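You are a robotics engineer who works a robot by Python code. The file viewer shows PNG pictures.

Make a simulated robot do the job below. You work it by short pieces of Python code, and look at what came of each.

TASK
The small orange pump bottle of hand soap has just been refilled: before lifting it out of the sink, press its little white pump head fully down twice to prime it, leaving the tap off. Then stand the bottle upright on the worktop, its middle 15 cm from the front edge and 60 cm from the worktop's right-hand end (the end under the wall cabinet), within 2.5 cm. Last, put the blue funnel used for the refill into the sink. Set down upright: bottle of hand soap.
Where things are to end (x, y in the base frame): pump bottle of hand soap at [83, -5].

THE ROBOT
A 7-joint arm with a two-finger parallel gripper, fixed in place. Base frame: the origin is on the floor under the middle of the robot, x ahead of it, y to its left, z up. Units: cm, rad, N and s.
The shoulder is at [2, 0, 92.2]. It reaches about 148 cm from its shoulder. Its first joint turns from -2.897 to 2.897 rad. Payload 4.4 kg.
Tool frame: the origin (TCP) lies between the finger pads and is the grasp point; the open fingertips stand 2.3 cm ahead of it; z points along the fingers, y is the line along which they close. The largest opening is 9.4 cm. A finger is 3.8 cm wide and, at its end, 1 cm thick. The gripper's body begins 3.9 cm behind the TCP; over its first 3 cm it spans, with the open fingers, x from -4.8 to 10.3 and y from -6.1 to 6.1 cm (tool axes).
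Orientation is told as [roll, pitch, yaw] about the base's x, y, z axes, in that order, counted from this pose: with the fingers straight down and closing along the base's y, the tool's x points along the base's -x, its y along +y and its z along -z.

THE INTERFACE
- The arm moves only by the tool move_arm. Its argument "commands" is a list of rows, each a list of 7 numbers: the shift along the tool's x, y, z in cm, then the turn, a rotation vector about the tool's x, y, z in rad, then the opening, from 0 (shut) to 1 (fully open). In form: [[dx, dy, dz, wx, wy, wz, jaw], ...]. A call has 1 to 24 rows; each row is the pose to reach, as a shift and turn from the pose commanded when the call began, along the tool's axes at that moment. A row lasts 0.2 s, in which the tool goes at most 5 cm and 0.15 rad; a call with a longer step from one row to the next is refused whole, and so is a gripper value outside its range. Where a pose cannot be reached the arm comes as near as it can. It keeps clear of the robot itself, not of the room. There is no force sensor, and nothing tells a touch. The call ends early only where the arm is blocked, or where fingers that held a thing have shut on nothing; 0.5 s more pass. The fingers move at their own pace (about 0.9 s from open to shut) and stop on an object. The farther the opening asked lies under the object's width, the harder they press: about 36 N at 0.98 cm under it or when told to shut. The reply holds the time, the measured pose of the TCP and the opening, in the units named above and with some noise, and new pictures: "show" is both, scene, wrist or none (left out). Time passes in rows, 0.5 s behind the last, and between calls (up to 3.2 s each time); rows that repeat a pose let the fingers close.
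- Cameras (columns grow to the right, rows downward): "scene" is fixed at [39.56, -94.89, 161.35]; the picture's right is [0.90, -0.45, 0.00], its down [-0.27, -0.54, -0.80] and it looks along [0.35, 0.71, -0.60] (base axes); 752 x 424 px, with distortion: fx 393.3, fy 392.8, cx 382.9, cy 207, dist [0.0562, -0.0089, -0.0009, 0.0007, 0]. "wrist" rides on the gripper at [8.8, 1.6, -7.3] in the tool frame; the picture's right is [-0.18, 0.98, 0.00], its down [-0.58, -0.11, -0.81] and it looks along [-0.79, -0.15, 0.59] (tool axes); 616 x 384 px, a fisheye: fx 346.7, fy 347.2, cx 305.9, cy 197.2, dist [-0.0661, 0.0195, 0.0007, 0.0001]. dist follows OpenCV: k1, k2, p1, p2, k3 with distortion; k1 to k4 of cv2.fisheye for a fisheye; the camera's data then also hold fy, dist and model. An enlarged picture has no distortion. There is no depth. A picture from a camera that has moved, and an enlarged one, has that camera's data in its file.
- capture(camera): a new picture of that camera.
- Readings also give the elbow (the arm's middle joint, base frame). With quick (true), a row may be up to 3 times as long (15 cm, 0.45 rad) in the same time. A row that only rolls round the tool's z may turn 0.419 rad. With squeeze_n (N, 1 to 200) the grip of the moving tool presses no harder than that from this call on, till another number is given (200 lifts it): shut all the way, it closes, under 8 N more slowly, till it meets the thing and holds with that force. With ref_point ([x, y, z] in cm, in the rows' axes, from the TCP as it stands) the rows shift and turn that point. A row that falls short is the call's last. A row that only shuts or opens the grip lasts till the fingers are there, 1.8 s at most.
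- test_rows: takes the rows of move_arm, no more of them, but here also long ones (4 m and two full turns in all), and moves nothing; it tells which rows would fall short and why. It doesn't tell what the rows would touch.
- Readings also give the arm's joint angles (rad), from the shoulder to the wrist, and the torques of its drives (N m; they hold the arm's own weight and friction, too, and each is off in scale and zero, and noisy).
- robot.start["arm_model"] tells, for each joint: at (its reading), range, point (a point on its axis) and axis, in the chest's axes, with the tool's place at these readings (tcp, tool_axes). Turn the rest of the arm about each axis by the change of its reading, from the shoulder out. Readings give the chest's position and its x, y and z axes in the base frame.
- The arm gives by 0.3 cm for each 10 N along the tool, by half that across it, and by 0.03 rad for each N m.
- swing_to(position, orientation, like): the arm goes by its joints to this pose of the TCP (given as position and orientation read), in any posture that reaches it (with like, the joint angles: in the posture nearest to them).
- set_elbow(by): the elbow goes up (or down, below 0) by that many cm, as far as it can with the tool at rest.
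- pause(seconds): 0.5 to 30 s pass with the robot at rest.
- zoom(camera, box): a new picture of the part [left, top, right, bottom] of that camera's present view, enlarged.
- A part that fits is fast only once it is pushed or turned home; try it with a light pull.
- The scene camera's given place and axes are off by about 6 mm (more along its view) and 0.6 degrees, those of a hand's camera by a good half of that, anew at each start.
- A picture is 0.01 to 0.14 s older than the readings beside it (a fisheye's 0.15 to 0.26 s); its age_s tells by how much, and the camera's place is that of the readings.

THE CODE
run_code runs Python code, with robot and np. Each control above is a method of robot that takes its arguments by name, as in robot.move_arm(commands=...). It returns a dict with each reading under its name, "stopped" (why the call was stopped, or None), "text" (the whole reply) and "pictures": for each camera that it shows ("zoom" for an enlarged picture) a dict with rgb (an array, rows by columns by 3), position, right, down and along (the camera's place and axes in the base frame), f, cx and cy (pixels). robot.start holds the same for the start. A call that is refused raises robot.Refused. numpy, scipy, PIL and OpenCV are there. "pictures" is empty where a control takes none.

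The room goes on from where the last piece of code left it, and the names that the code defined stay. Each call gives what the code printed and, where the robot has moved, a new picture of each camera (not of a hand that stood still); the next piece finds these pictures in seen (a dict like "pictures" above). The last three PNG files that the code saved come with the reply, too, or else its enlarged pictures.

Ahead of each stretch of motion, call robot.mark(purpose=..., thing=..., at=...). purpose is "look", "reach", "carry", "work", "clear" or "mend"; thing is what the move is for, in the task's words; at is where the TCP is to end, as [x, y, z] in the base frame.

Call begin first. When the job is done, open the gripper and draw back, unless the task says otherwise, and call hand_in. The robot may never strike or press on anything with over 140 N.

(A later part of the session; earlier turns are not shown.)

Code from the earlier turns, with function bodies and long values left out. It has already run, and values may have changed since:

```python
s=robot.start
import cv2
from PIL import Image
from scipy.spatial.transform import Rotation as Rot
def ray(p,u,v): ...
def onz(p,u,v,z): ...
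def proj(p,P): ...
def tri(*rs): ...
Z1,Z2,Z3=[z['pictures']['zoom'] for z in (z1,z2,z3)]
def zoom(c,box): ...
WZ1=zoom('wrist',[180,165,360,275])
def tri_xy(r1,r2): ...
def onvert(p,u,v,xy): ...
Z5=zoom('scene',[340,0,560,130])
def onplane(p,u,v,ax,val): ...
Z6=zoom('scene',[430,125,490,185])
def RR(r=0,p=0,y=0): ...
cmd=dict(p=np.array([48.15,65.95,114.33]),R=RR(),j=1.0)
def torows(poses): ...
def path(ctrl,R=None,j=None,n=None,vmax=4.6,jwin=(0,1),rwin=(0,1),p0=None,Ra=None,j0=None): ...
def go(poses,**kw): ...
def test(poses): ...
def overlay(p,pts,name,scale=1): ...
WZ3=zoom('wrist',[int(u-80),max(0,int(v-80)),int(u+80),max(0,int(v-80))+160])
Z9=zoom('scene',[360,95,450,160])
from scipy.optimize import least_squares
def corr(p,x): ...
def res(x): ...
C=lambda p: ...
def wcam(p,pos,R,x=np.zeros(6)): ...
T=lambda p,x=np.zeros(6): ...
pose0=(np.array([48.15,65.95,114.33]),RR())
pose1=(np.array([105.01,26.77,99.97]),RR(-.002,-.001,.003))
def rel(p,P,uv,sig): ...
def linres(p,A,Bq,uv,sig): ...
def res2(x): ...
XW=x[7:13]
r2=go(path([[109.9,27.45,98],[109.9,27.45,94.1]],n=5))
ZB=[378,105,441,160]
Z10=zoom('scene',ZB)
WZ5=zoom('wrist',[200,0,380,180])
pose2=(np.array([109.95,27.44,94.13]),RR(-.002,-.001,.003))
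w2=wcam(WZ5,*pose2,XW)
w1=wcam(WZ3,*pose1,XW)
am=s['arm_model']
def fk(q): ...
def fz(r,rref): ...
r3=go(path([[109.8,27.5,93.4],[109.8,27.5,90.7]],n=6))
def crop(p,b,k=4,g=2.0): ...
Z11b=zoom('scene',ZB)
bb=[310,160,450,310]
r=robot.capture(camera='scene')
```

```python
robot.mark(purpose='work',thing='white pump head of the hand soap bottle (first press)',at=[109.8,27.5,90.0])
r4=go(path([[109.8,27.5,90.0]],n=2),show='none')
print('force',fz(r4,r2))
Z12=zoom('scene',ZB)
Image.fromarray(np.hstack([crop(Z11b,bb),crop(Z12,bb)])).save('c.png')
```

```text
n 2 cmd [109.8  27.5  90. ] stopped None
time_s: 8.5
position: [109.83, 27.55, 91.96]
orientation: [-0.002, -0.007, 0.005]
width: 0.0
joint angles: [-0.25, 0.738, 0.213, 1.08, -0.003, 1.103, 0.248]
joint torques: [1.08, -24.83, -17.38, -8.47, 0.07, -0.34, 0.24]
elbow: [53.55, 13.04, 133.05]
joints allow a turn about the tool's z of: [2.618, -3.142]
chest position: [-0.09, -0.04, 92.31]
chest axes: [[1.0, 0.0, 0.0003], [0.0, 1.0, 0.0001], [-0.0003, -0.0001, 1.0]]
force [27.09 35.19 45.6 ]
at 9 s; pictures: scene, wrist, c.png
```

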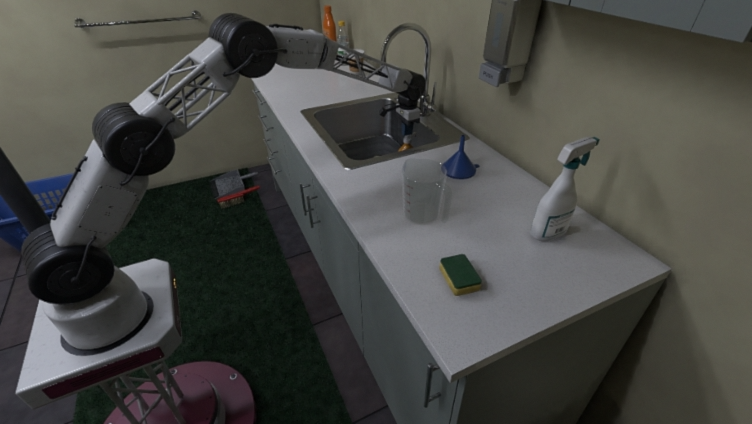

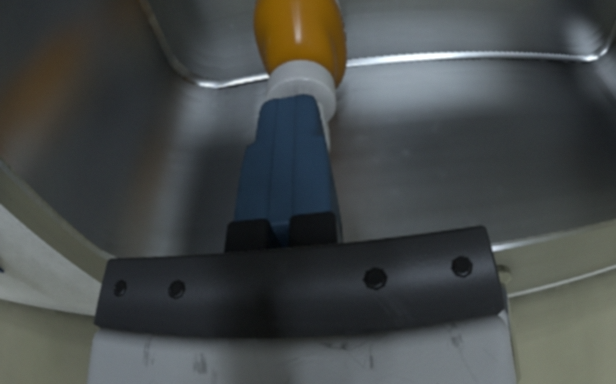

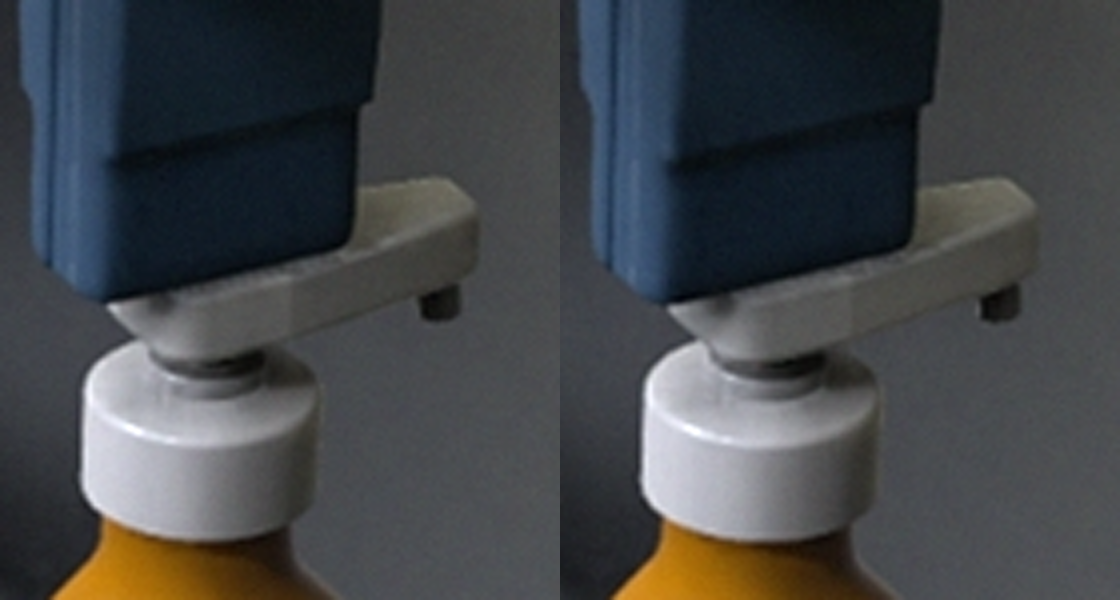

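```python
robot.mark(purpose='work',thing='white pump head of the hand soap bottle (let it rise)',at=[109.8,27.5,94.0])
r5=go(path([[109.8,27.5,94.0]],n=4),show='none')
Z13=zoom('scene',ZB)
Image.fromarray(np.hstack([crop(Z10,bb),crop(Z13,bb)])).save('c.png')
```

```text
n 4 cmd [109.8  27.5  94. ] stopped None
time_s: 9.8
position: [109.78, 27.47, 94.05]
orientation: [-0.004, -0.002, 0.003]
width: 0.0
joint angles: [-0.25, 0.728, 0.206, 1.075, -0.005, 1.133, 0.25]
joint torques: [0.7, -53.96, -48.52, -36.85, 0.14, 0.14, 0.13]
elbow: [52.54, 13.04, 133.9]
joints allow a turn about the tool's z of: [2.618, -3.142]
chest position: [-0.06, -0.03, 92.31]
chest axes: [[1.0, 0.0, 0.0], [0.0, 1.0, 0.0], [0.0, 0.0, 1.0]]
at 10 s; pictures: scene, wrist, c.png
```

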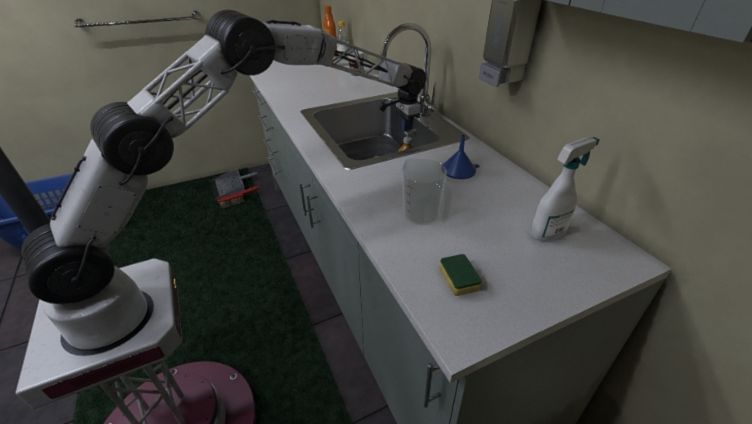

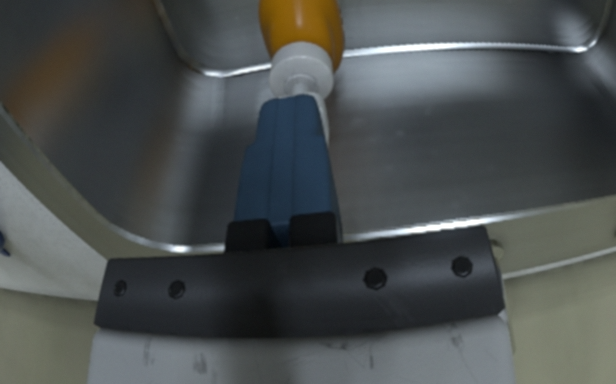

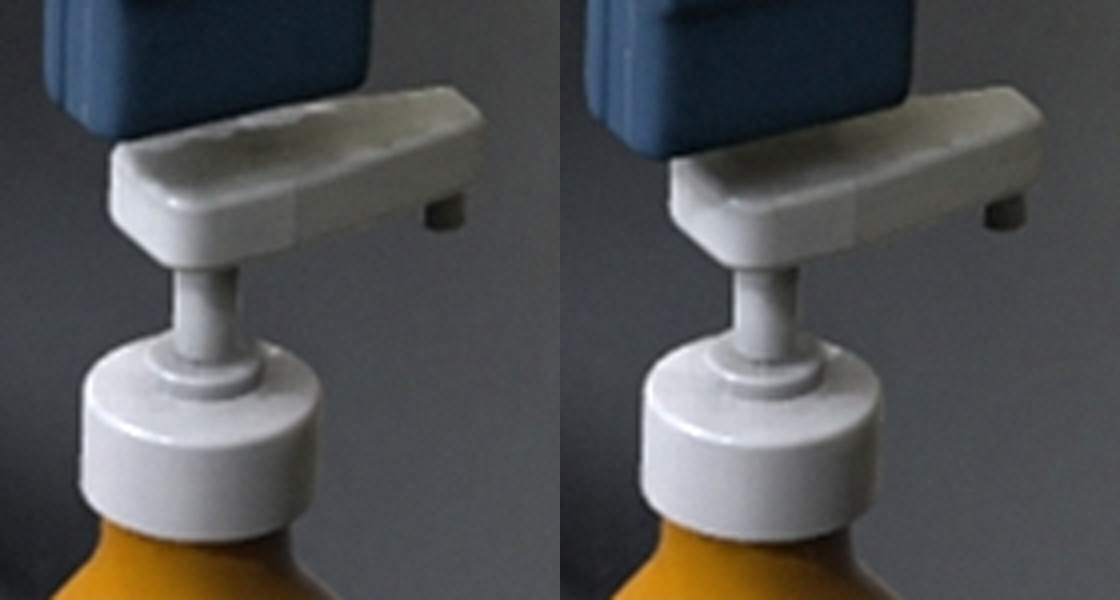

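```python
robot.mark(purpose='work',thing='white pump head of the hand soap bottle (second press)',at=[109.8,27.5,90.6])
r6=go(path([[109.8,27.5,90.6]],n=6),show='none')
print('force',fz(r6,r5))
Z14=zoom('scene',ZB)
Image.fromarray(np.hstack([crop(Z12,bb),crop(Z14,bb)])).save('c.png')
```

```text
n 6 cmd [109.8  27.5  90.6] stopped None
time_s: 11.2
position: [109.83, 27.58, 91.93]
orientation: [-0.004, -0.005, 0.005]
width: 0.0
joint angles: [-0.251, 0.737, 0.216, 1.079, -0.005, 1.107, 0.25]
joint torques: [0.59, -33.22, -27.49, -17.8, 0.16, -0.64, 0.25]
elbow: [53.31, 13.26, 132.92]
joints allow a turn about the tool's z of: [2.618, -3.142]
chest position: [-0.08, -0.04, 92.31]
chest axes: [[1.0, 0.0, 0.0003], [0.0, 1.0, 0.0001], [-0.0003, -0.0001, 1.0]]
force [18.65 23.77 32.78]
at 11 s; pictures: scene, wrist, c.png
```

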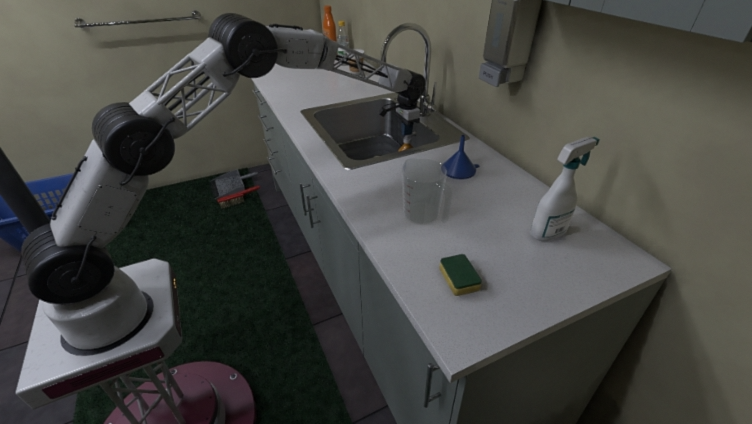

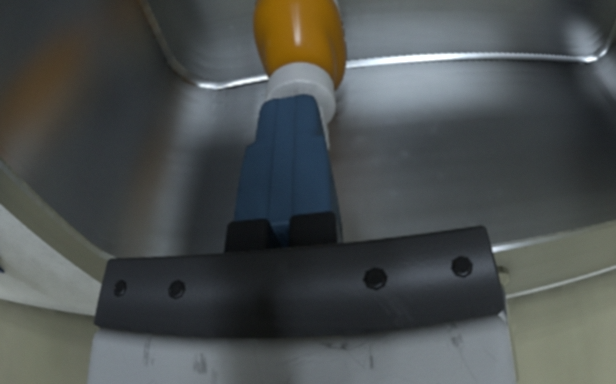

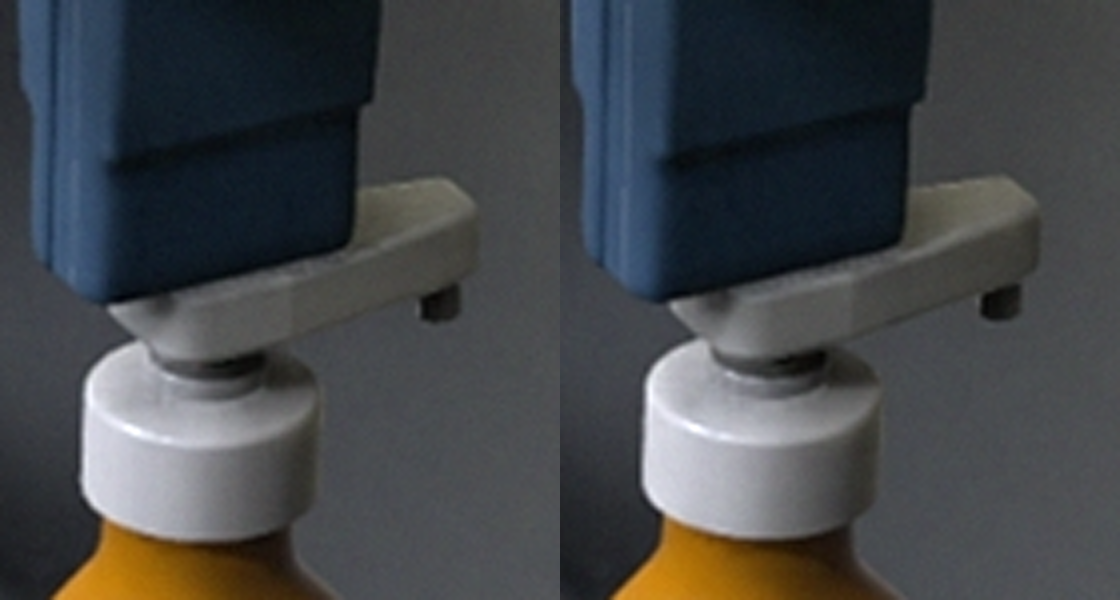

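```python
robot.mark(purpose='clear',thing='white pump head of the hand soap bottle',at=[110.2,27.5,94.8])
Pa=[(np.array(p),RR(),j) for p,j in [([109.8,27.5,91.4],0),([109.8,27.5,92.9],0),([109.85,27.5,94.1],0),([110.05,27.5,94.6],.65),([110.2,27.5,94.8],.65)]]
r7=go(Pa,show='none')
if r7['width']>4.5:
    robot.mark(purpose='reach',thing='pump bottle of hand soap (its collar)',at=[110.25,27.5,88.15])
    r8=go(path([[110.25,27.5,88.15]],n=5),show='none')
Z15=zoom('scene',ZB)
WZ7=zoom('wrist',[150,40,450,300])
```

```text
n 5 cmd [110.2  27.5  94.8] stopped None
time_s: 12.7
position: [110.35, 27.48, 94.82]
orientation: [-0.003, 0.0, 0.004]
width: 6.12
joint angles: [-0.25, 0.733, 0.201, 1.059, -0.003, 1.148, 0.248]
joint torques: [0.79, -55.05, -47.1, -35.62, 0.19, 0.04, 0.12]
elbow: [53.14, 12.93, 133.76]
joints allow a turn about the tool's z of: [2.618, -3.142]
chest position: [-0.06, -0.03, 92.31]
chest axes: [[1.0, 0.0, 0.0], [0.0, 1.0, 0.0], [0.0, 0.0, 1.0]]
n 5 cmd [110.25  27.5   88.15] stopped None
time_s: 13.9
position: [110.25, 27.47, 88.21]
orientation: [-0.003, 0.001, 0.004]
width: 6.12
joint angles: [-0.25, 0.763, 0.23, 1.066, -0.003, 1.08, 0.248]
joint torques: [-0.48, -55.83, -49.35, -35.36, 0.14, -0.05, 0.22]
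elbow: [54.75, 13.32, 130.88]
joints allow a turn about the tool's z of: [2.618, -3.142]
chest position: [-0.06, -0.03, 92.31]
chest axes: [[1.0, 0.0, 0.0], [0.0, 1.0, 0.0], [0.0, 0.0, 1.0]]
at 14 s; pictures: scene, wrist, 041_zoom.png, 042_zoom.png
```

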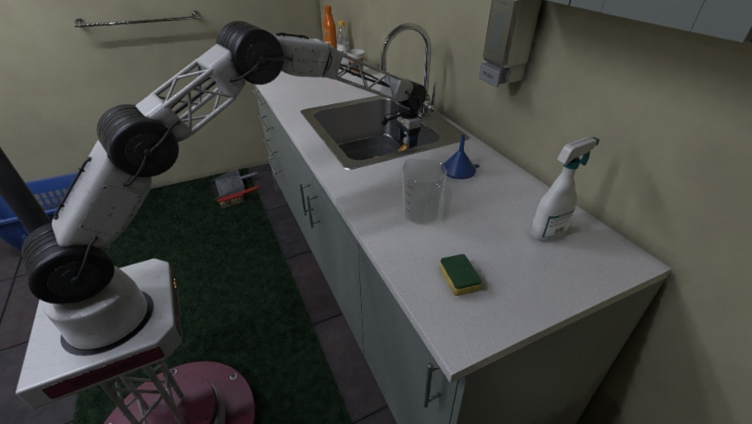

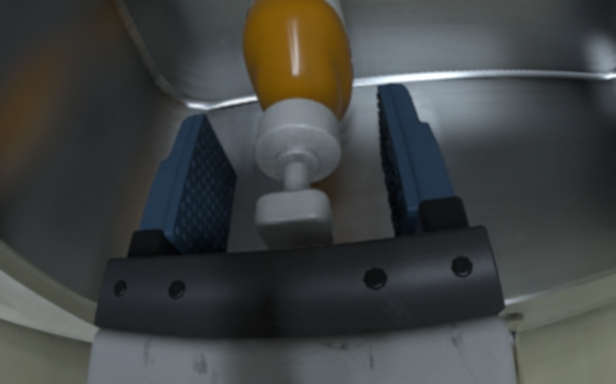

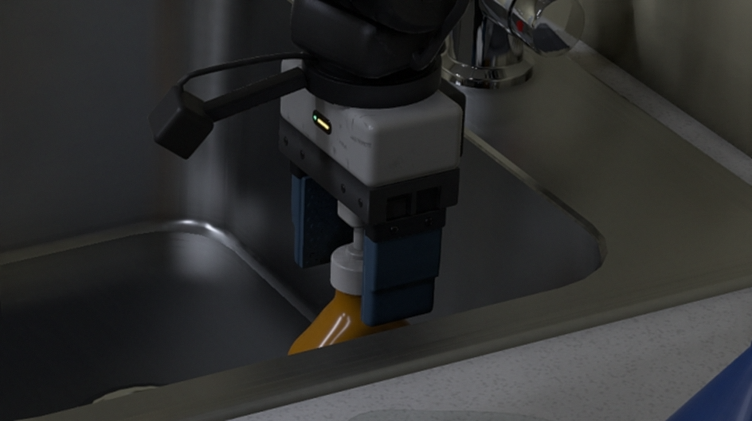

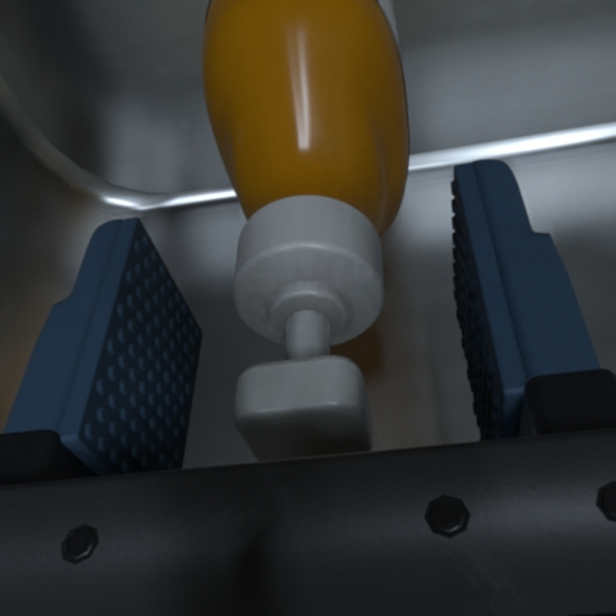

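```python
r9=go([(cmd['p'],cmd['R'],0.0)],show='none')
Bxy=np.array([110.25,27.5])
w0=wcam(WZ1,*pose0,XW)
print('bottom front',onplane(w0,100,303,0,110.25-3.6))
Pc=path([[110.25,27.5,106],[109,27.5,119],[94,12,112],[83,-5,113],[83,-5,108.6]],vmax=4.0)
for p,_,_ in Pc: print(p)
test(Pc)
```

```text
n 1 cmd [110.25  27.5   88.15] stopped None
time_s: 14.7
position: [110.26, 27.47, 88.2]
orientation: [-0.003, 0.0, 0.004]
width: 3.02
joint angles: [-0.25, 0.763, 0.232, 1.068, -0.005, 1.079, 0.248]
joint torques: [1.06, -53.38, -46.7, -33.76, 0.02, 0.14, 0.17]
elbow: [54.75, 13.32, 130.88]
joints allow a turn about the tool's z of: [2.618, -3.142]
chest position: [-0.06, -0.03, 92.31]
chest axes: [[1.0, 0.0, 0.0], [0.0, 1.0, 0.0], [0.0, 0.0, 1.0]]
bottom front [106.65  28.56  74.79]
[110.25  27.5   89.15]
[110.22  27.49  91.87]
[110.07  27.4   95.59]
[109.71  27.12  99.41]
[108.99  26.49 103.14]
[107.72  25.3  106.56]
[105.84  23.39 109.31]
[103.54  20.92 111.15]
[101.07  18.17 112.21]
[ 98.58  15.29 112.73]
[ 96.11  12.34 112.91]
[ 93.67   9.35 112.83]
[ 91.29   6.34 112.58]
[ 88.95   3.3  112.17]
[ 86.68   0.25 111.58]
[ 84.57  -2.69 110.72]
[ 83.22  -4.67 109.49]
[ 83.   -5.  108.6]
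18 every row is in reach
at 15 s; pictures: scene, wrist
```

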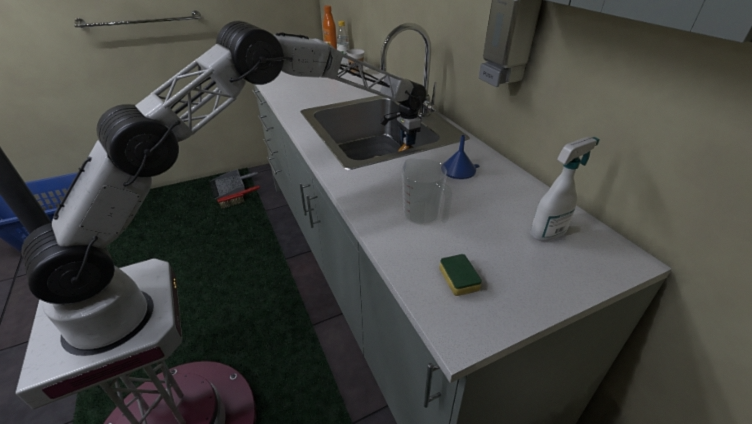

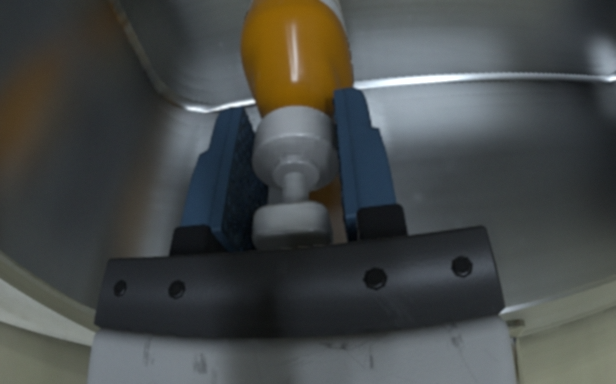

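```python
Z16=zoom('scene',ZB)
WZ8=zoom('wrist',[150,40,450,300])
b2=[270,170,460,370]
Image.fromarray(np.hstack([crop(Z15,b2,3),crop(Z16,b2,3)])).save('c.png')
Image.fromarray(np.clip(np.hstack([WZ7['rgb'],WZ8['rgb']])*1.6,0,255).astype(np.uint8)).save('d.png')
```

```text
at 15 s; pictures: c.png, d.png
```

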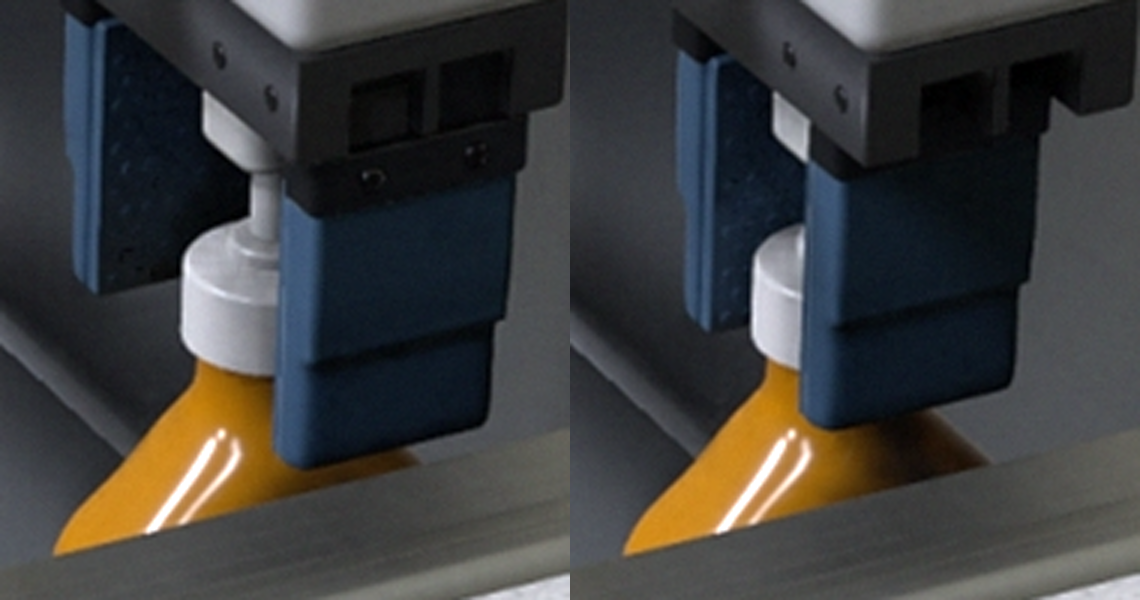

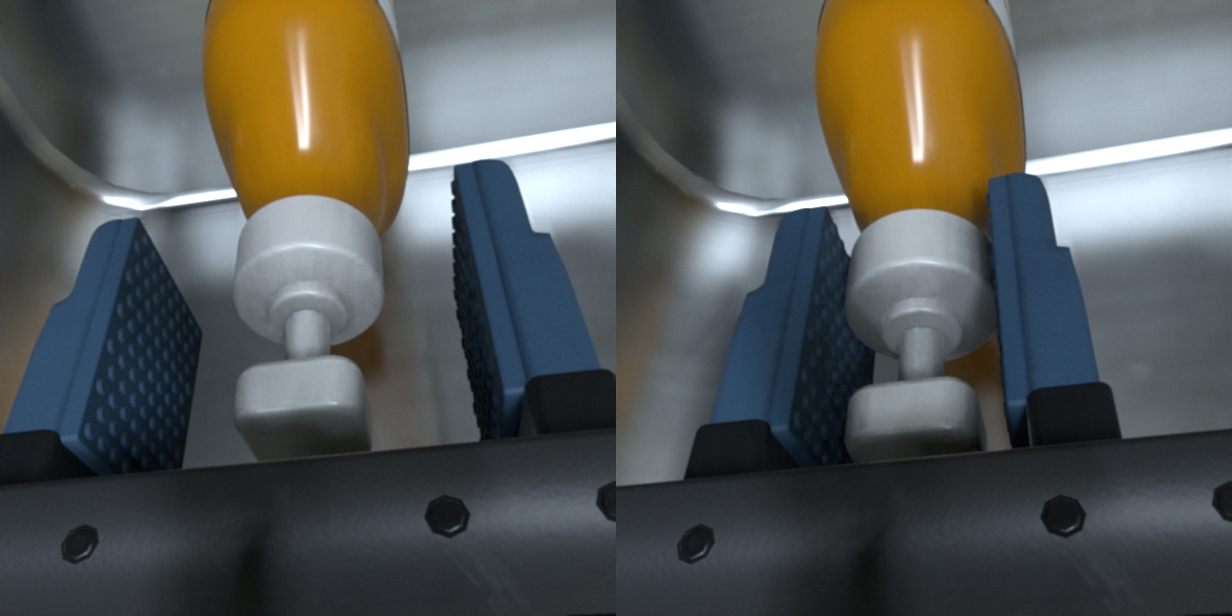

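```python
robot.mark(purpose='carry',thing='pump bottle of hand soap',at=[83,-5,105.5])
r10=go(Pc,show='none')
Z17=zoom('scene',[335,130,435,210])
WZ9=zoom('wrist',[150,40,450,300])
```

```text
n 18 cmd [ 83.   -5.  108.6] stopped None
time_s: 18.9
position: [82.91, -5.07, 108.61]
orientation: [-0.003, 0.0, 0.004]
width: 3.02
joint angles: [0.063, 0.18, 0.26, 1.667, -0.003, 1.033, -0.063]
joint torques: [0.93, -34.45, -39.86, -35.38, 0.09, 0.11, 0.21]
elbow: [26.72, -1.44, 153.89]
joints allow a turn about the tool's z of: [2.967, -2.793]
chest position: [-0.06, -0.03, 92.31]
chest axes: [[1.0, -0.0001, 0.0], [0.0001, 1.0, 0.0], [0.0, 0.0, 1.0]]
at 19 s; pictures: scene, wrist, 050_zoom.png, 051_zoom.png
```

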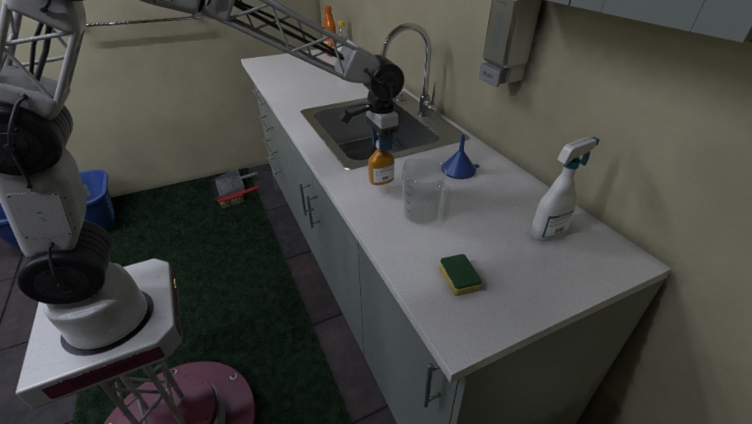

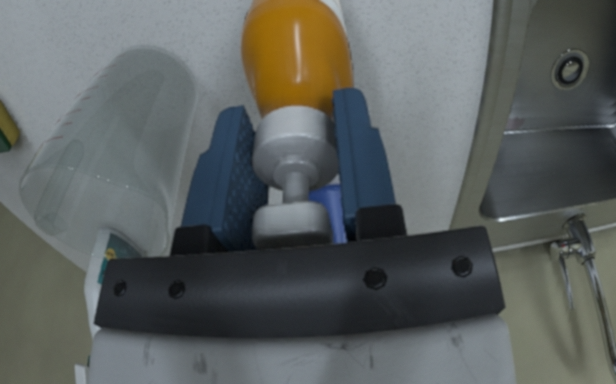

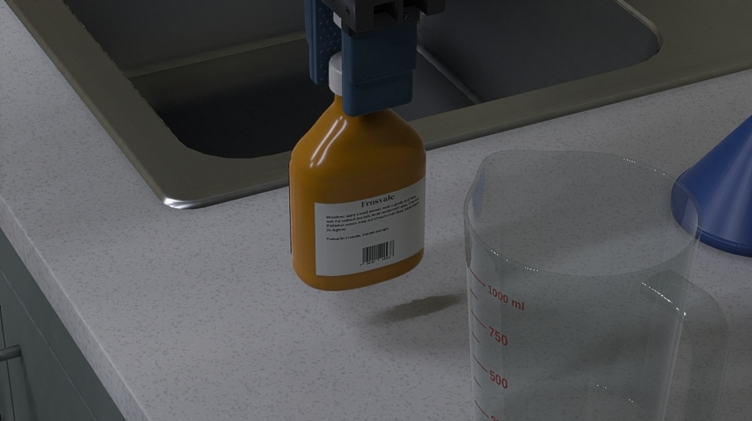

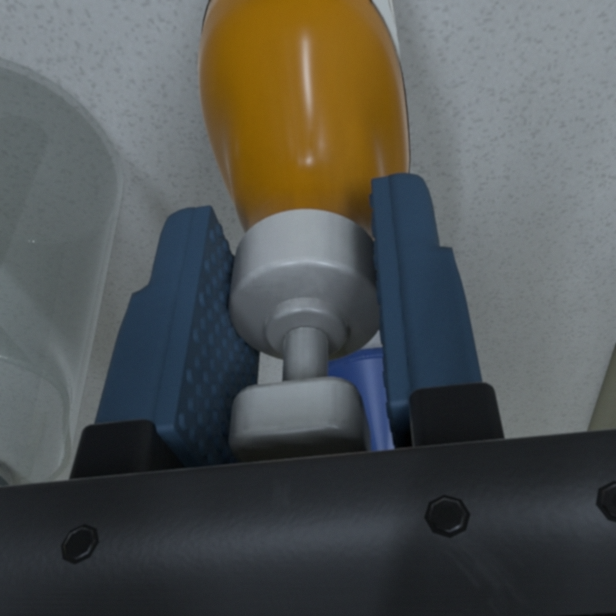

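```python
pose3=(np.array([82.96,-5.03,108.6]),RR(-.003,0,.004))
print('tips',proj(C(Z17),[pose3[0]+[-1.8,-2.5,-2.3],pose3[0]+[1.8,-2.5,-2.3]]))
def sup(a,b,z,n=2.6):
    t=np.linspace(0,2*np.pi,60);return np.c_[83+a*np.sign(np.cos(t))*abs(np.cos(t))**(2/n),-5+b*np.sign(np.sin(t))*abs(np.sin(t))**(2/n),np.full(60,z)]
Zb=C(Z17);Zb['rgb']=np.clip(Z17['rgb']*1.7,0,255).astype(np.uint8)
overlay(Zb,np.vstack([sup(3.8,2.2,94.6),sup(3.8,2.2,91.3)]),'o.png',2)
W3=robot.capture(camera='wrist')['pictures']['wrist']
WZ10=zoom('wrist',[430,20,616,280])
WZ11=zoom('wrist',[500,190,616,384])
```

```text
tips [[347.73 117.06]
 [407.66 102.39]]
at 19 s; pictures: o.png
```

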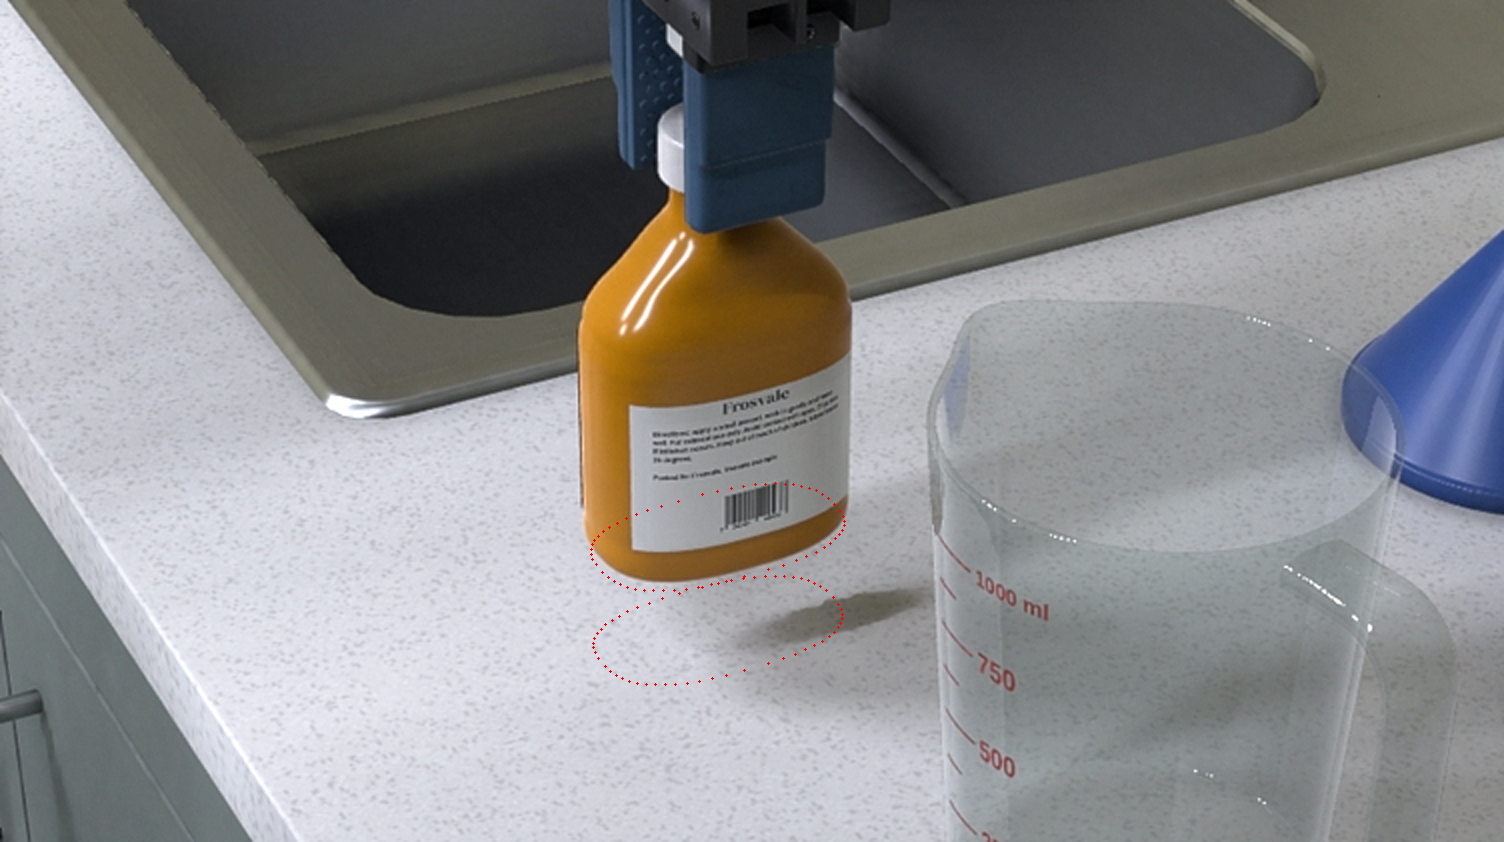

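```python
Image.fromarray(np.hstack([WZ10['rgb'],WZ11['rgb']])).save('e.png')
```

```text
at 19 s; pictures: e.png
```

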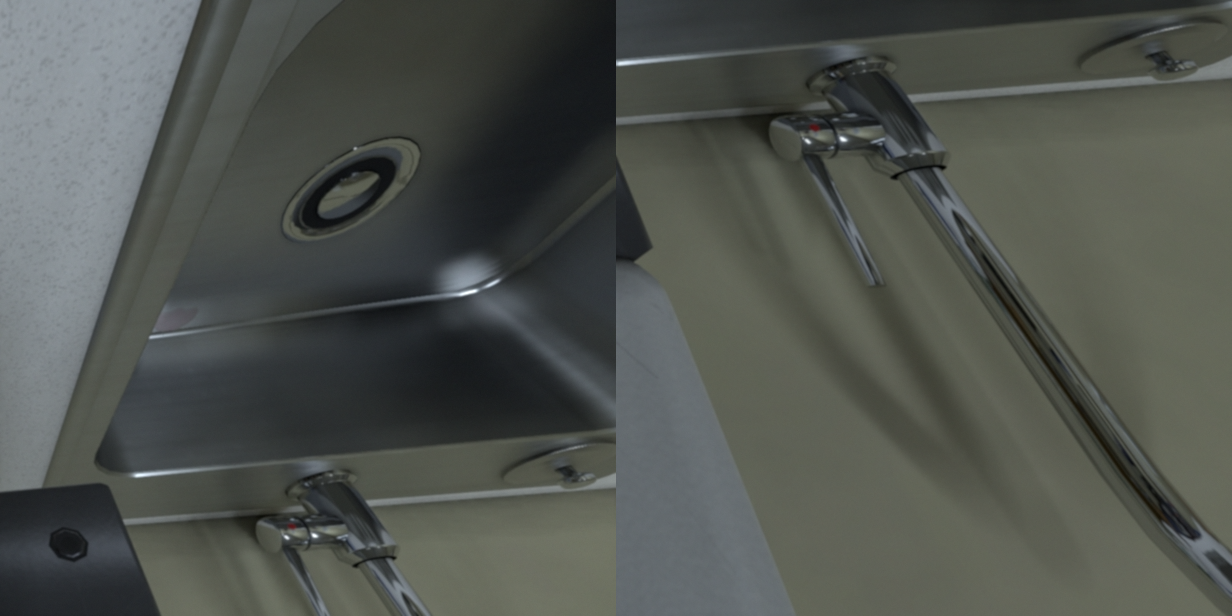

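```python
w3=wcam(WZ10,*pose3,XW);w3b=wcam(WZ11,*pose3,XW)
for z in(90.5,91,91.5,92):
    print(z,onz(w3,202,0,z),onz(w3,45,487,z),'|',onz(C(Z17),280,189.5,z),onz(C(Z17),740,74.5,z))
print('red dot',tri(ray(w3b,815-616,128),ray(C(Z9),526,87)))
print('plug knob',tri(ray(w3b,1175-616,70),ray(C(Z1),398,48)))
print('drain',onz(w3,353,189,74.4),'blot',onz(w3,175,319,74.4))
```

```text
90.5 [81.62 10.54 90.5 ] [120.59  11.01  90.5 ] | [85.11 11.09 90.5 ] [120.86  10.8   90.5 ]
91 [81.48 10.27 91.  ] [119.68  10.73  91.  ] | [84.79 10.34 91.  ] [120.29  10.05  91.  ]
91.5 [81.33 10.   91.5 ] [118.76  10.45  91.5 ] | [84.47  9.59 91.5 ] [119.71   9.3   91.5 ]
92 [81.18  9.73 92.  ] [117.85  10.17  92.  ] | [84.14  8.83 92.  ] [119.13   8.55  92.  ]
red dot (array([121.72,  31.73,  96.3 ]), [0.07, 0.07])
plug knob (array([123.11,  57.2 ,  93.26]), [0.15, 0.15])
drain [102.03  37.36  74.4 ] blot [114.54  27.78  74.4 ]
at 19 s; pictures: none, as the robot has not moved
```

```python
robot.mark(purpose='carry',thing='pump bottle of hand soap',at=[83,-5,104.6])
r11=go([(np.array([83,-5,z]),RR(),0.) for z in(108.0,106.9,105.9,105.25,104.85,104.6)],show='none')
print('force',fz(r11,r10))
Z18=zoom('scene',[335,130,435,210])
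WZ12=zoom('wrist',[150,40,450,300])
```

```text
n 6 cmd [ 83.   -5.  104.6] stopped None
time_s: 20.3
position: [83.02, -5.1, 105.16]
orientation: [-0.003, 0.0, 0.004]
width: 3.02
joint angles: [0.061, 0.194, 0.283, 1.679, -0.005, 0.986, -0.061]
joint torques: [0.21, -29.54, -31.87, -27.86, 0.09, -0.34, 0.19]
elbow: [28.53, -1.36, 153.1]
joints allow a turn about the tool's z of: [2.967, -2.793]
chest position: [-0.07, -0.03, 92.31]
chest axes: [[1.0, 0.0, 0.0001], [0.0, 1.0, 0.0], [-0.0001, 0.0, 1.0]]
force [ 6.05 10.71 13.74]
at 20 s; pictures: scene, wrist, 057_zoom.png, 058_zoom.png
```

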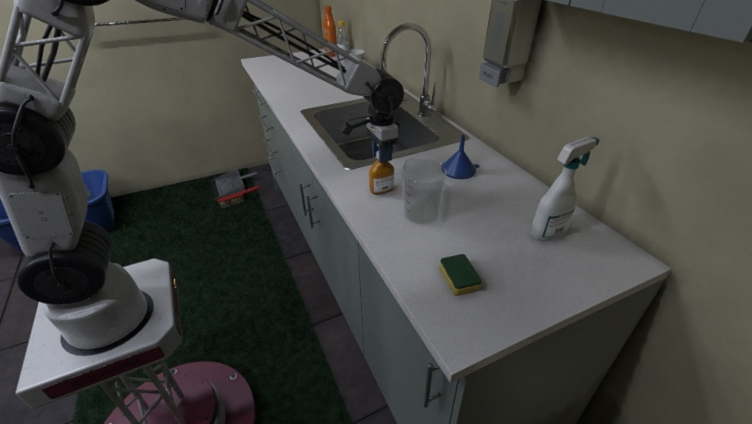

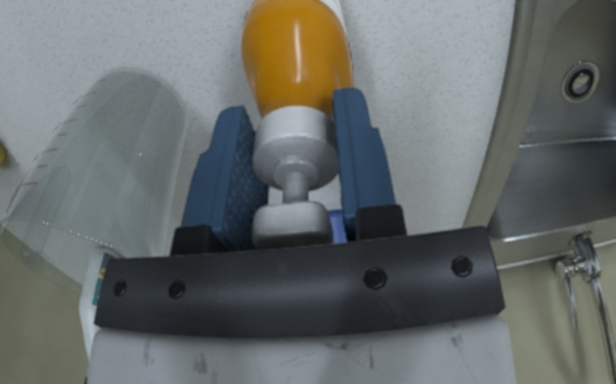

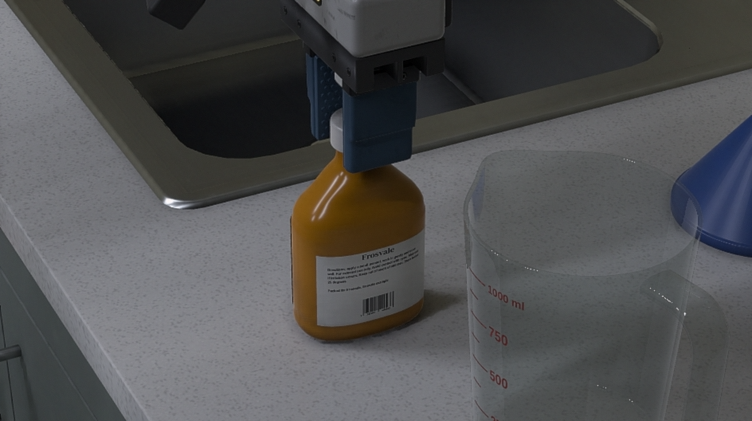

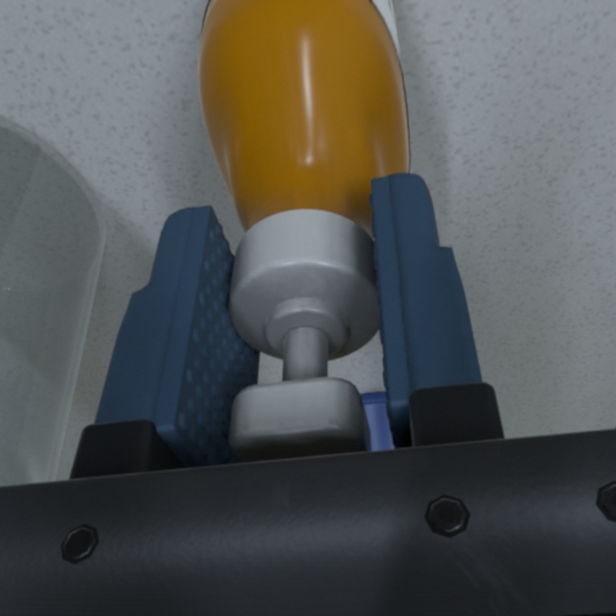

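```python
zt=91.2
cz=C(Z6)
rimpx=[(246,305),(256,338),(285,357),(325,373),(380,379),(430,374),(470,356),(489,328)]
Pr=np.array([onz(cz,*q,zt) for q in rimpx])
f_=least_squares(lambda x:np.linalg.norm(Pr[:,:2]-x[:2],axis=1)-x[2],[112,-5,5.5]);print(f_.x,f_.fun)
F=f_.x[:2]
print('top',onvert(cz,398,76,F),'neck',onvert(cz,384,183,F))
print('w',np.linalg.norm(onvert(cz,385,76,F)-onvert(cz,411,76,F)),np.linalg.norm(onvert(cz,365,180,F)-onvert(cz,402,183,F)))
o=onplane(C(Z5),610,258,0,129.6);print('disp',o,onplane(C(Z5),530,280,1,o[1]),onplane(C(Z5),545,222,1,o[1]))
RF=RR(0,-0.26,0)
Pf=path([[83,-5,114],[90,-5,117],[104,-5,112],[F[0]-2.2,F[1],107.5]],R=RF,p0=[83,-5,105.2],j0=.62,j=.55,rwin=(.25,.95),vmax=4.2)
for p,_,_ in Pf: print(p)
test(Pf)
```

```text
[111.08  -5.68   5.74] [-0.11  0.12 -0.    0.05 -0.07 -0.04 -0.03  0.07]
top [111.11  -5.72 103.72] neck [111.13  -5.73  98.27]
w 1.146360629253241 1.6830143486877176
disp [129.6   -6.64 118.44] [120.34  -6.64 117.88] [120.89  -6.64 123.07]
[ 83.04  -5.   106.27]
[ 83.68  -5.   109.1 ]
[ 86.13  -5.   112.16]
[ 89.98  -5.02 113.54]
[ 94.09  -5.06 113.56]
[ 98.14  -5.13 112.8 ]
[102.04  -5.23 111.49]
[105.63  -5.4  109.77]
[108.06  -5.59 108.18]
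[108.88  -5.68 107.5 ]
10 every row is in reach
at 20 s; pictures: scene, wrist
```

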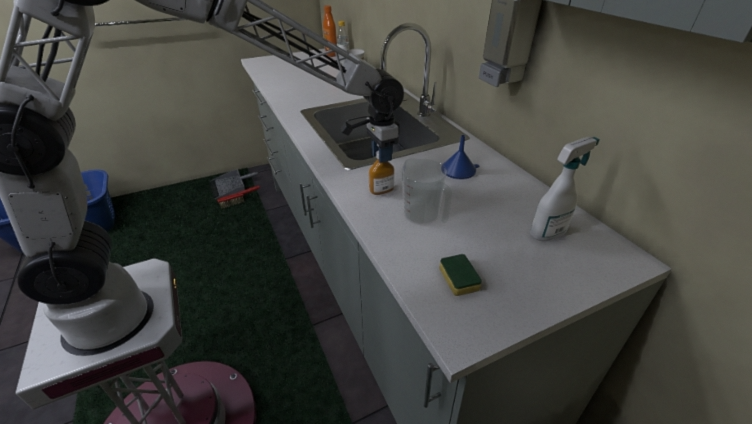

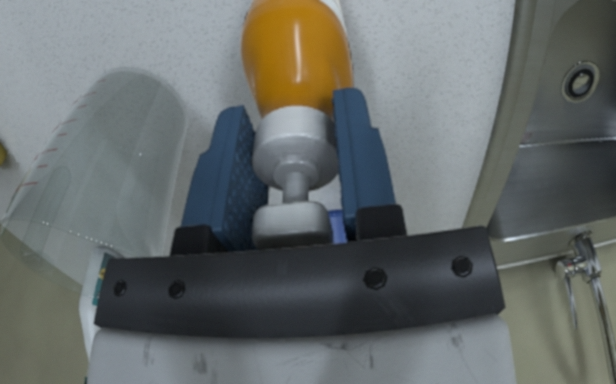

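```python
robot.mark(purpose='clear',thing='pump bottle of hand soap',at=[83,-5,105.1])
r12=go([(np.array([83,-5,105.0]),RR(),.62),(np.array([83,-5,105.1]),RR(),.62)],show='none')
if r12['width']>4.2:
    robot.mark(purpose='reach',thing='blue funnel',at=[111.1,-5.7,101.5])
    Pf=path([[83,-5,115],[89,-5,117],[104,-5.3,112],[F[0]-1.8,F[1],107.5]],R=RF,j=.62,rwin=(.25,.95),vmax=4.2)
    r13=go(Pf,show='none')
    Z19=zoom('scene',[415,90,505,185])
    WZ13=zoom('wrist',[150,0,450,260])
```

```text
n 2 cmd [ 83.   -5.  105.1] stopped None
time_s: 21.3
position: [82.77, -5.1, 105.18]
orientation: [-0.005, 0.0, 0.004]
width: 5.84
joint angles: [0.061, 0.192, 0.283, 1.681, -0.005, 0.984, -0.061]
joint torques: [1.37, -34.11, -38.55, -32.83, 0.05, 0.12, 0.26]
elbow: [28.17, -1.52, 153.16]
joints allow a turn about the tool's z of: [2.967, -2.793]
chest position: [-0.06, -0.03, 92.31]
chest axes: [[1.0, 0.0, 0.0], [0.0, 1.0, 0.0], [0.0, 0.0, 1.0]]
n 11 cmd [109.28  -5.68 107.5 ] stopped None
time_s: 24.0
position: [109.23, -5.7, 107.7]
orientation: [0.002, -0.258, 0.004]
width: 5.84
joint angles: [0.056, 0.529, 0.199, 1.225, 0.019, 0.93, -0.07]
joint torques: [0.07, -47.07, -44.26, -36.81, 0.07, -0.15, 0.11]
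elbow: [45.24, -2.43, 143.53]
joints allow a turn about the tool's z of: [2.967, -2.793]
chest position: [-0.06, -0.03, 92.31]
chest axes: [[1.0, 0.0, 0.0], [0.0, 1.0, 0.0], [0.0, 0.0, 1.0]]
at 24 s; pictures: scene, wrist, 064_zoom.png, 065_zoom.png
```

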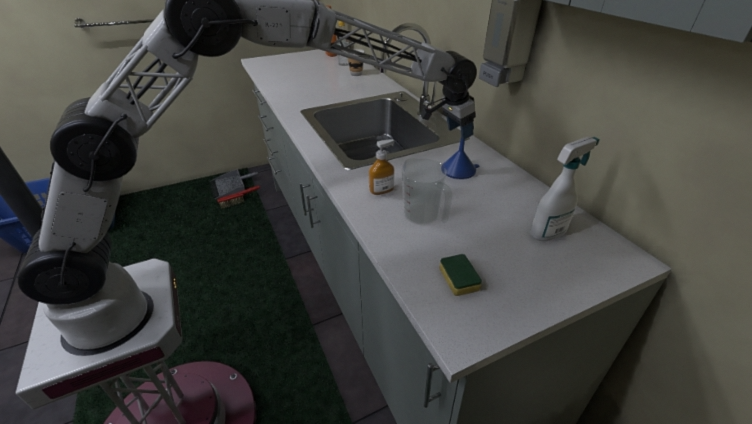

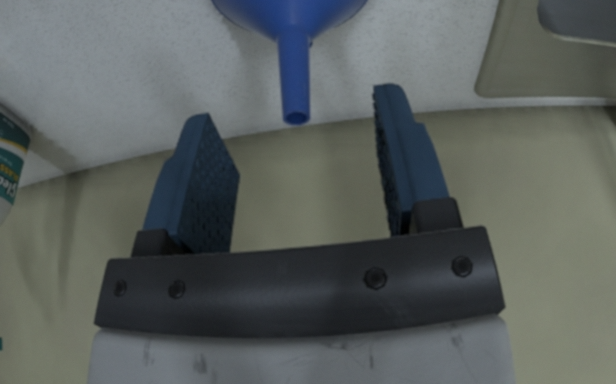

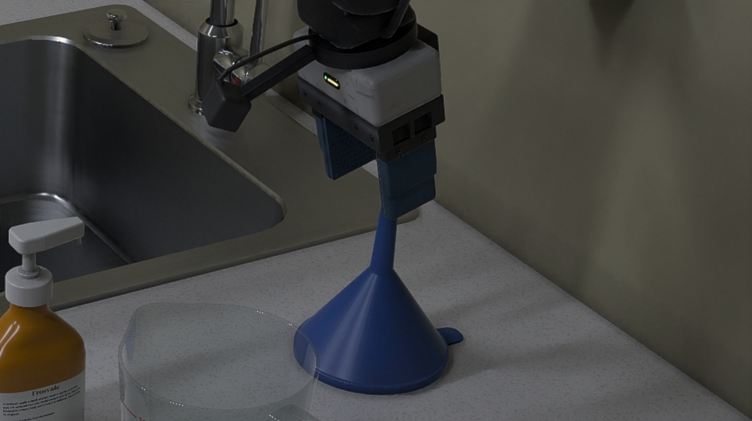

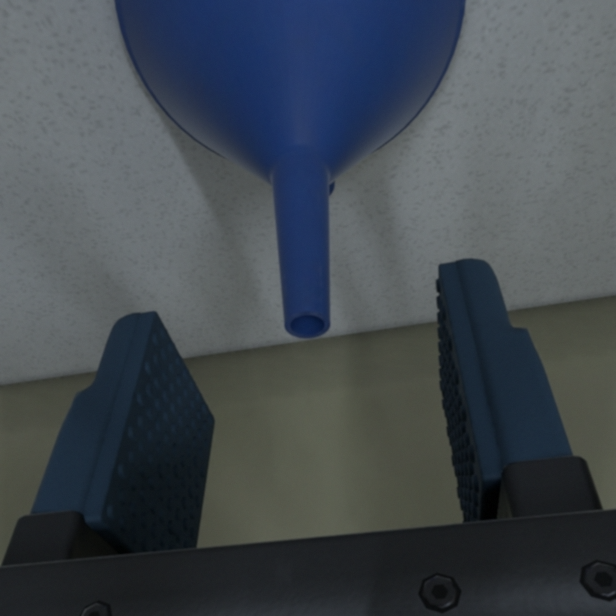

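```python
pose4=(np.array([109.2,-5.69,107.72]),RR(.002,-.258,.004))
w4=wcam(WZ13,*pose4,XW)
print(tri(ray(w4,307,325),ray(cz,398,76)),tri(ray(w4,301,172),ray(cz,384,183)))
```

```text
(array([110.96,  -5.94, 103.91]), [0.05, 0.05]) (array([111.05,  -5.89,  98.42]), [0.06, 0.06])
at 24 s; pictures: none, as the robot has not moved
```

```python
robot.mark(purpose='reach',thing='blue funnel (its spout)',at=[110.95,-5.9,101.9])
Pg=path([[110.95,-5.9,101.8]],n=5,j=.4)
r14=go(Pg+[(Pg[-1][0],RF,0.)],show='none',squeeze_n=16)
Z20=zoom('scene',[415,90,505,185])
WZ14=zoom('wrist',[150,0,450,260])
```

```text
n 6 cmd [110.95  -5.9  101.8 ] stopped None
time_s: 26.9
position: [110.88, -5.9, 101.86]
orientation: [-0.001, -0.261, 0.0]
width: 1.77
joint angles: [0.056, 0.574, 0.222, 1.211, 0.017, 0.874, -0.066]
joint torques: [0.42, -49.23, -45.82, -35.83, 0.34, -0.09, 0.15]
elbow: [47.93, -2.33, 140.91]
joints allow a turn about the tool's z of: [2.967, -2.793]
chest position: [-0.06, -0.03, 92.31]
chest axes: [[1.0, 0.0, 0.0], [0.0, 1.0, 0.0], [0.0, 0.0, 1.0]]
at 27 s; pictures: scene, wrist, 068_zoom.png, 069_zoom.png
```

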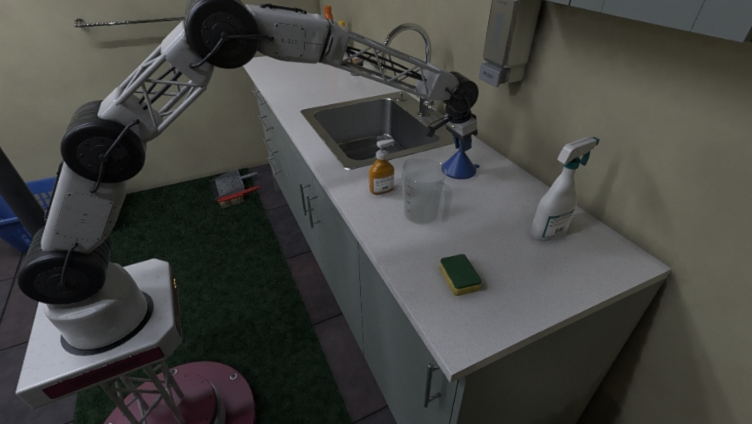

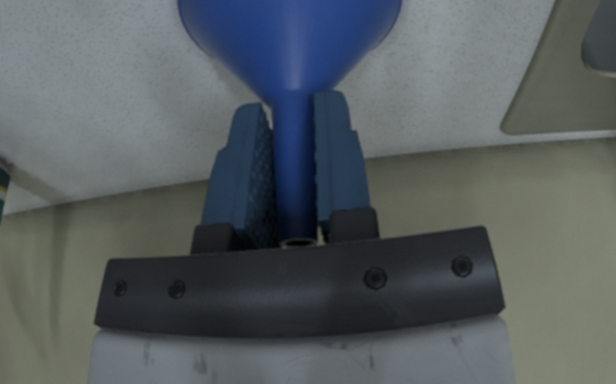

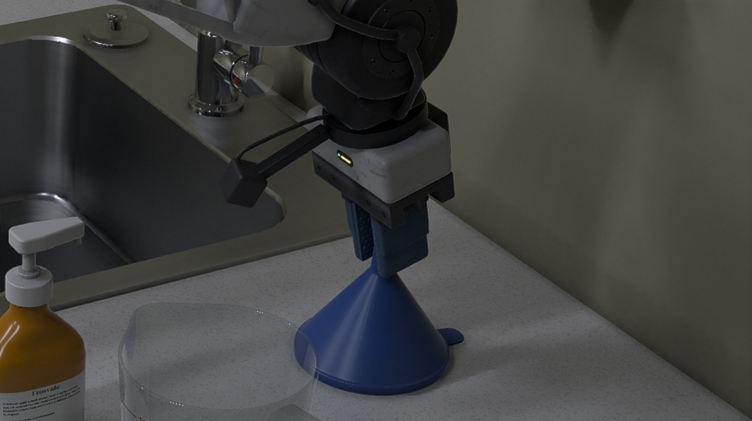

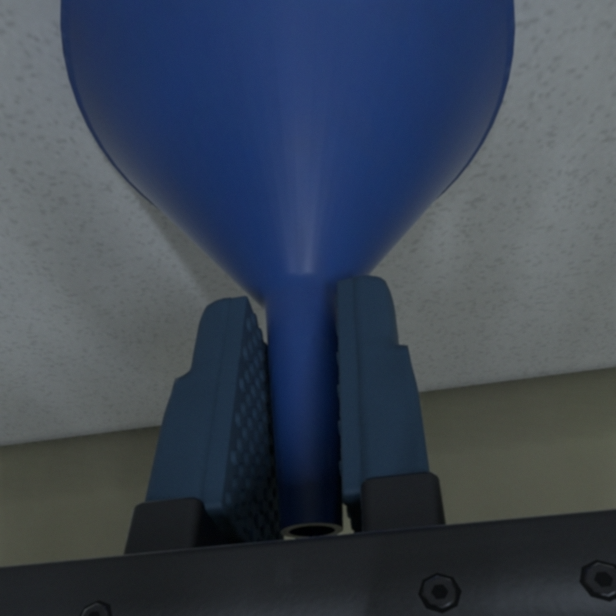

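```python
Ps=path([[110.95,-5.9,110],[108,3,109],[103,27,112],[102.5,26,106],[102.5,26,98],[102.5,26,85.4]],vmax=4.0)
Ps+=[(np.array([102.5,26,z]),RF,0.) for z in(84.95,84.75)]
for p,_,_ in Ps: print(p,'rim clearance y',round(p[1]-5.8-14,1),'z',round(p[2]-10.65-91.4,1))
test(Ps)
```

```text
[110.93  -5.84 102.81] rim clearance y -25.6 z 0.8
[110.61  -4.76 105.29] rim clearance y -24.6 z 3.2
[109.76  -1.71 107.27] rim clearance y -21.5 z 5.2
[108.8    1.94 108.26] rim clearance y -17.9 z 6.2
[107.83   5.69 108.73] rim clearance y -14.1 z 6.7
[106.87   9.48 108.85] rim clearance y -10.3 z 6.8
[105.92  13.26 108.62] rim clearance y -6.5 z 6.6
[104.98  16.98 107.94] rim clearance y -2.8 z 5.9
[104.08  20.52 106.57] rim clearance y 0.7 z 4.5
[103.3   23.44 104.14] rim clearance y 3.6 z 2.1
[102.81  25.14 100.69] rim clearance y 5.3 z -1.4
[102.59  25.8   96.85] rim clearance y 6.0 z -5.2
[102.52  25.98  92.95] rim clearance y 6.2 z -9.1
[102.5   26.    89.17] rim clearance y 6.2 z -12.9
[102.5   26.    86.41] rim clearance y 6.2 z -15.6
[102.5  26.   85.4] rim clearance y 6.2 z -16.7
[102.5   26.    84.95] rim clearance y 6.2 z -17.1
[102.5   26.    84.75] rim clearance y 6.2 z -17.3
18 every row is in reach
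at 27 s; pictures: scene, wrist
```

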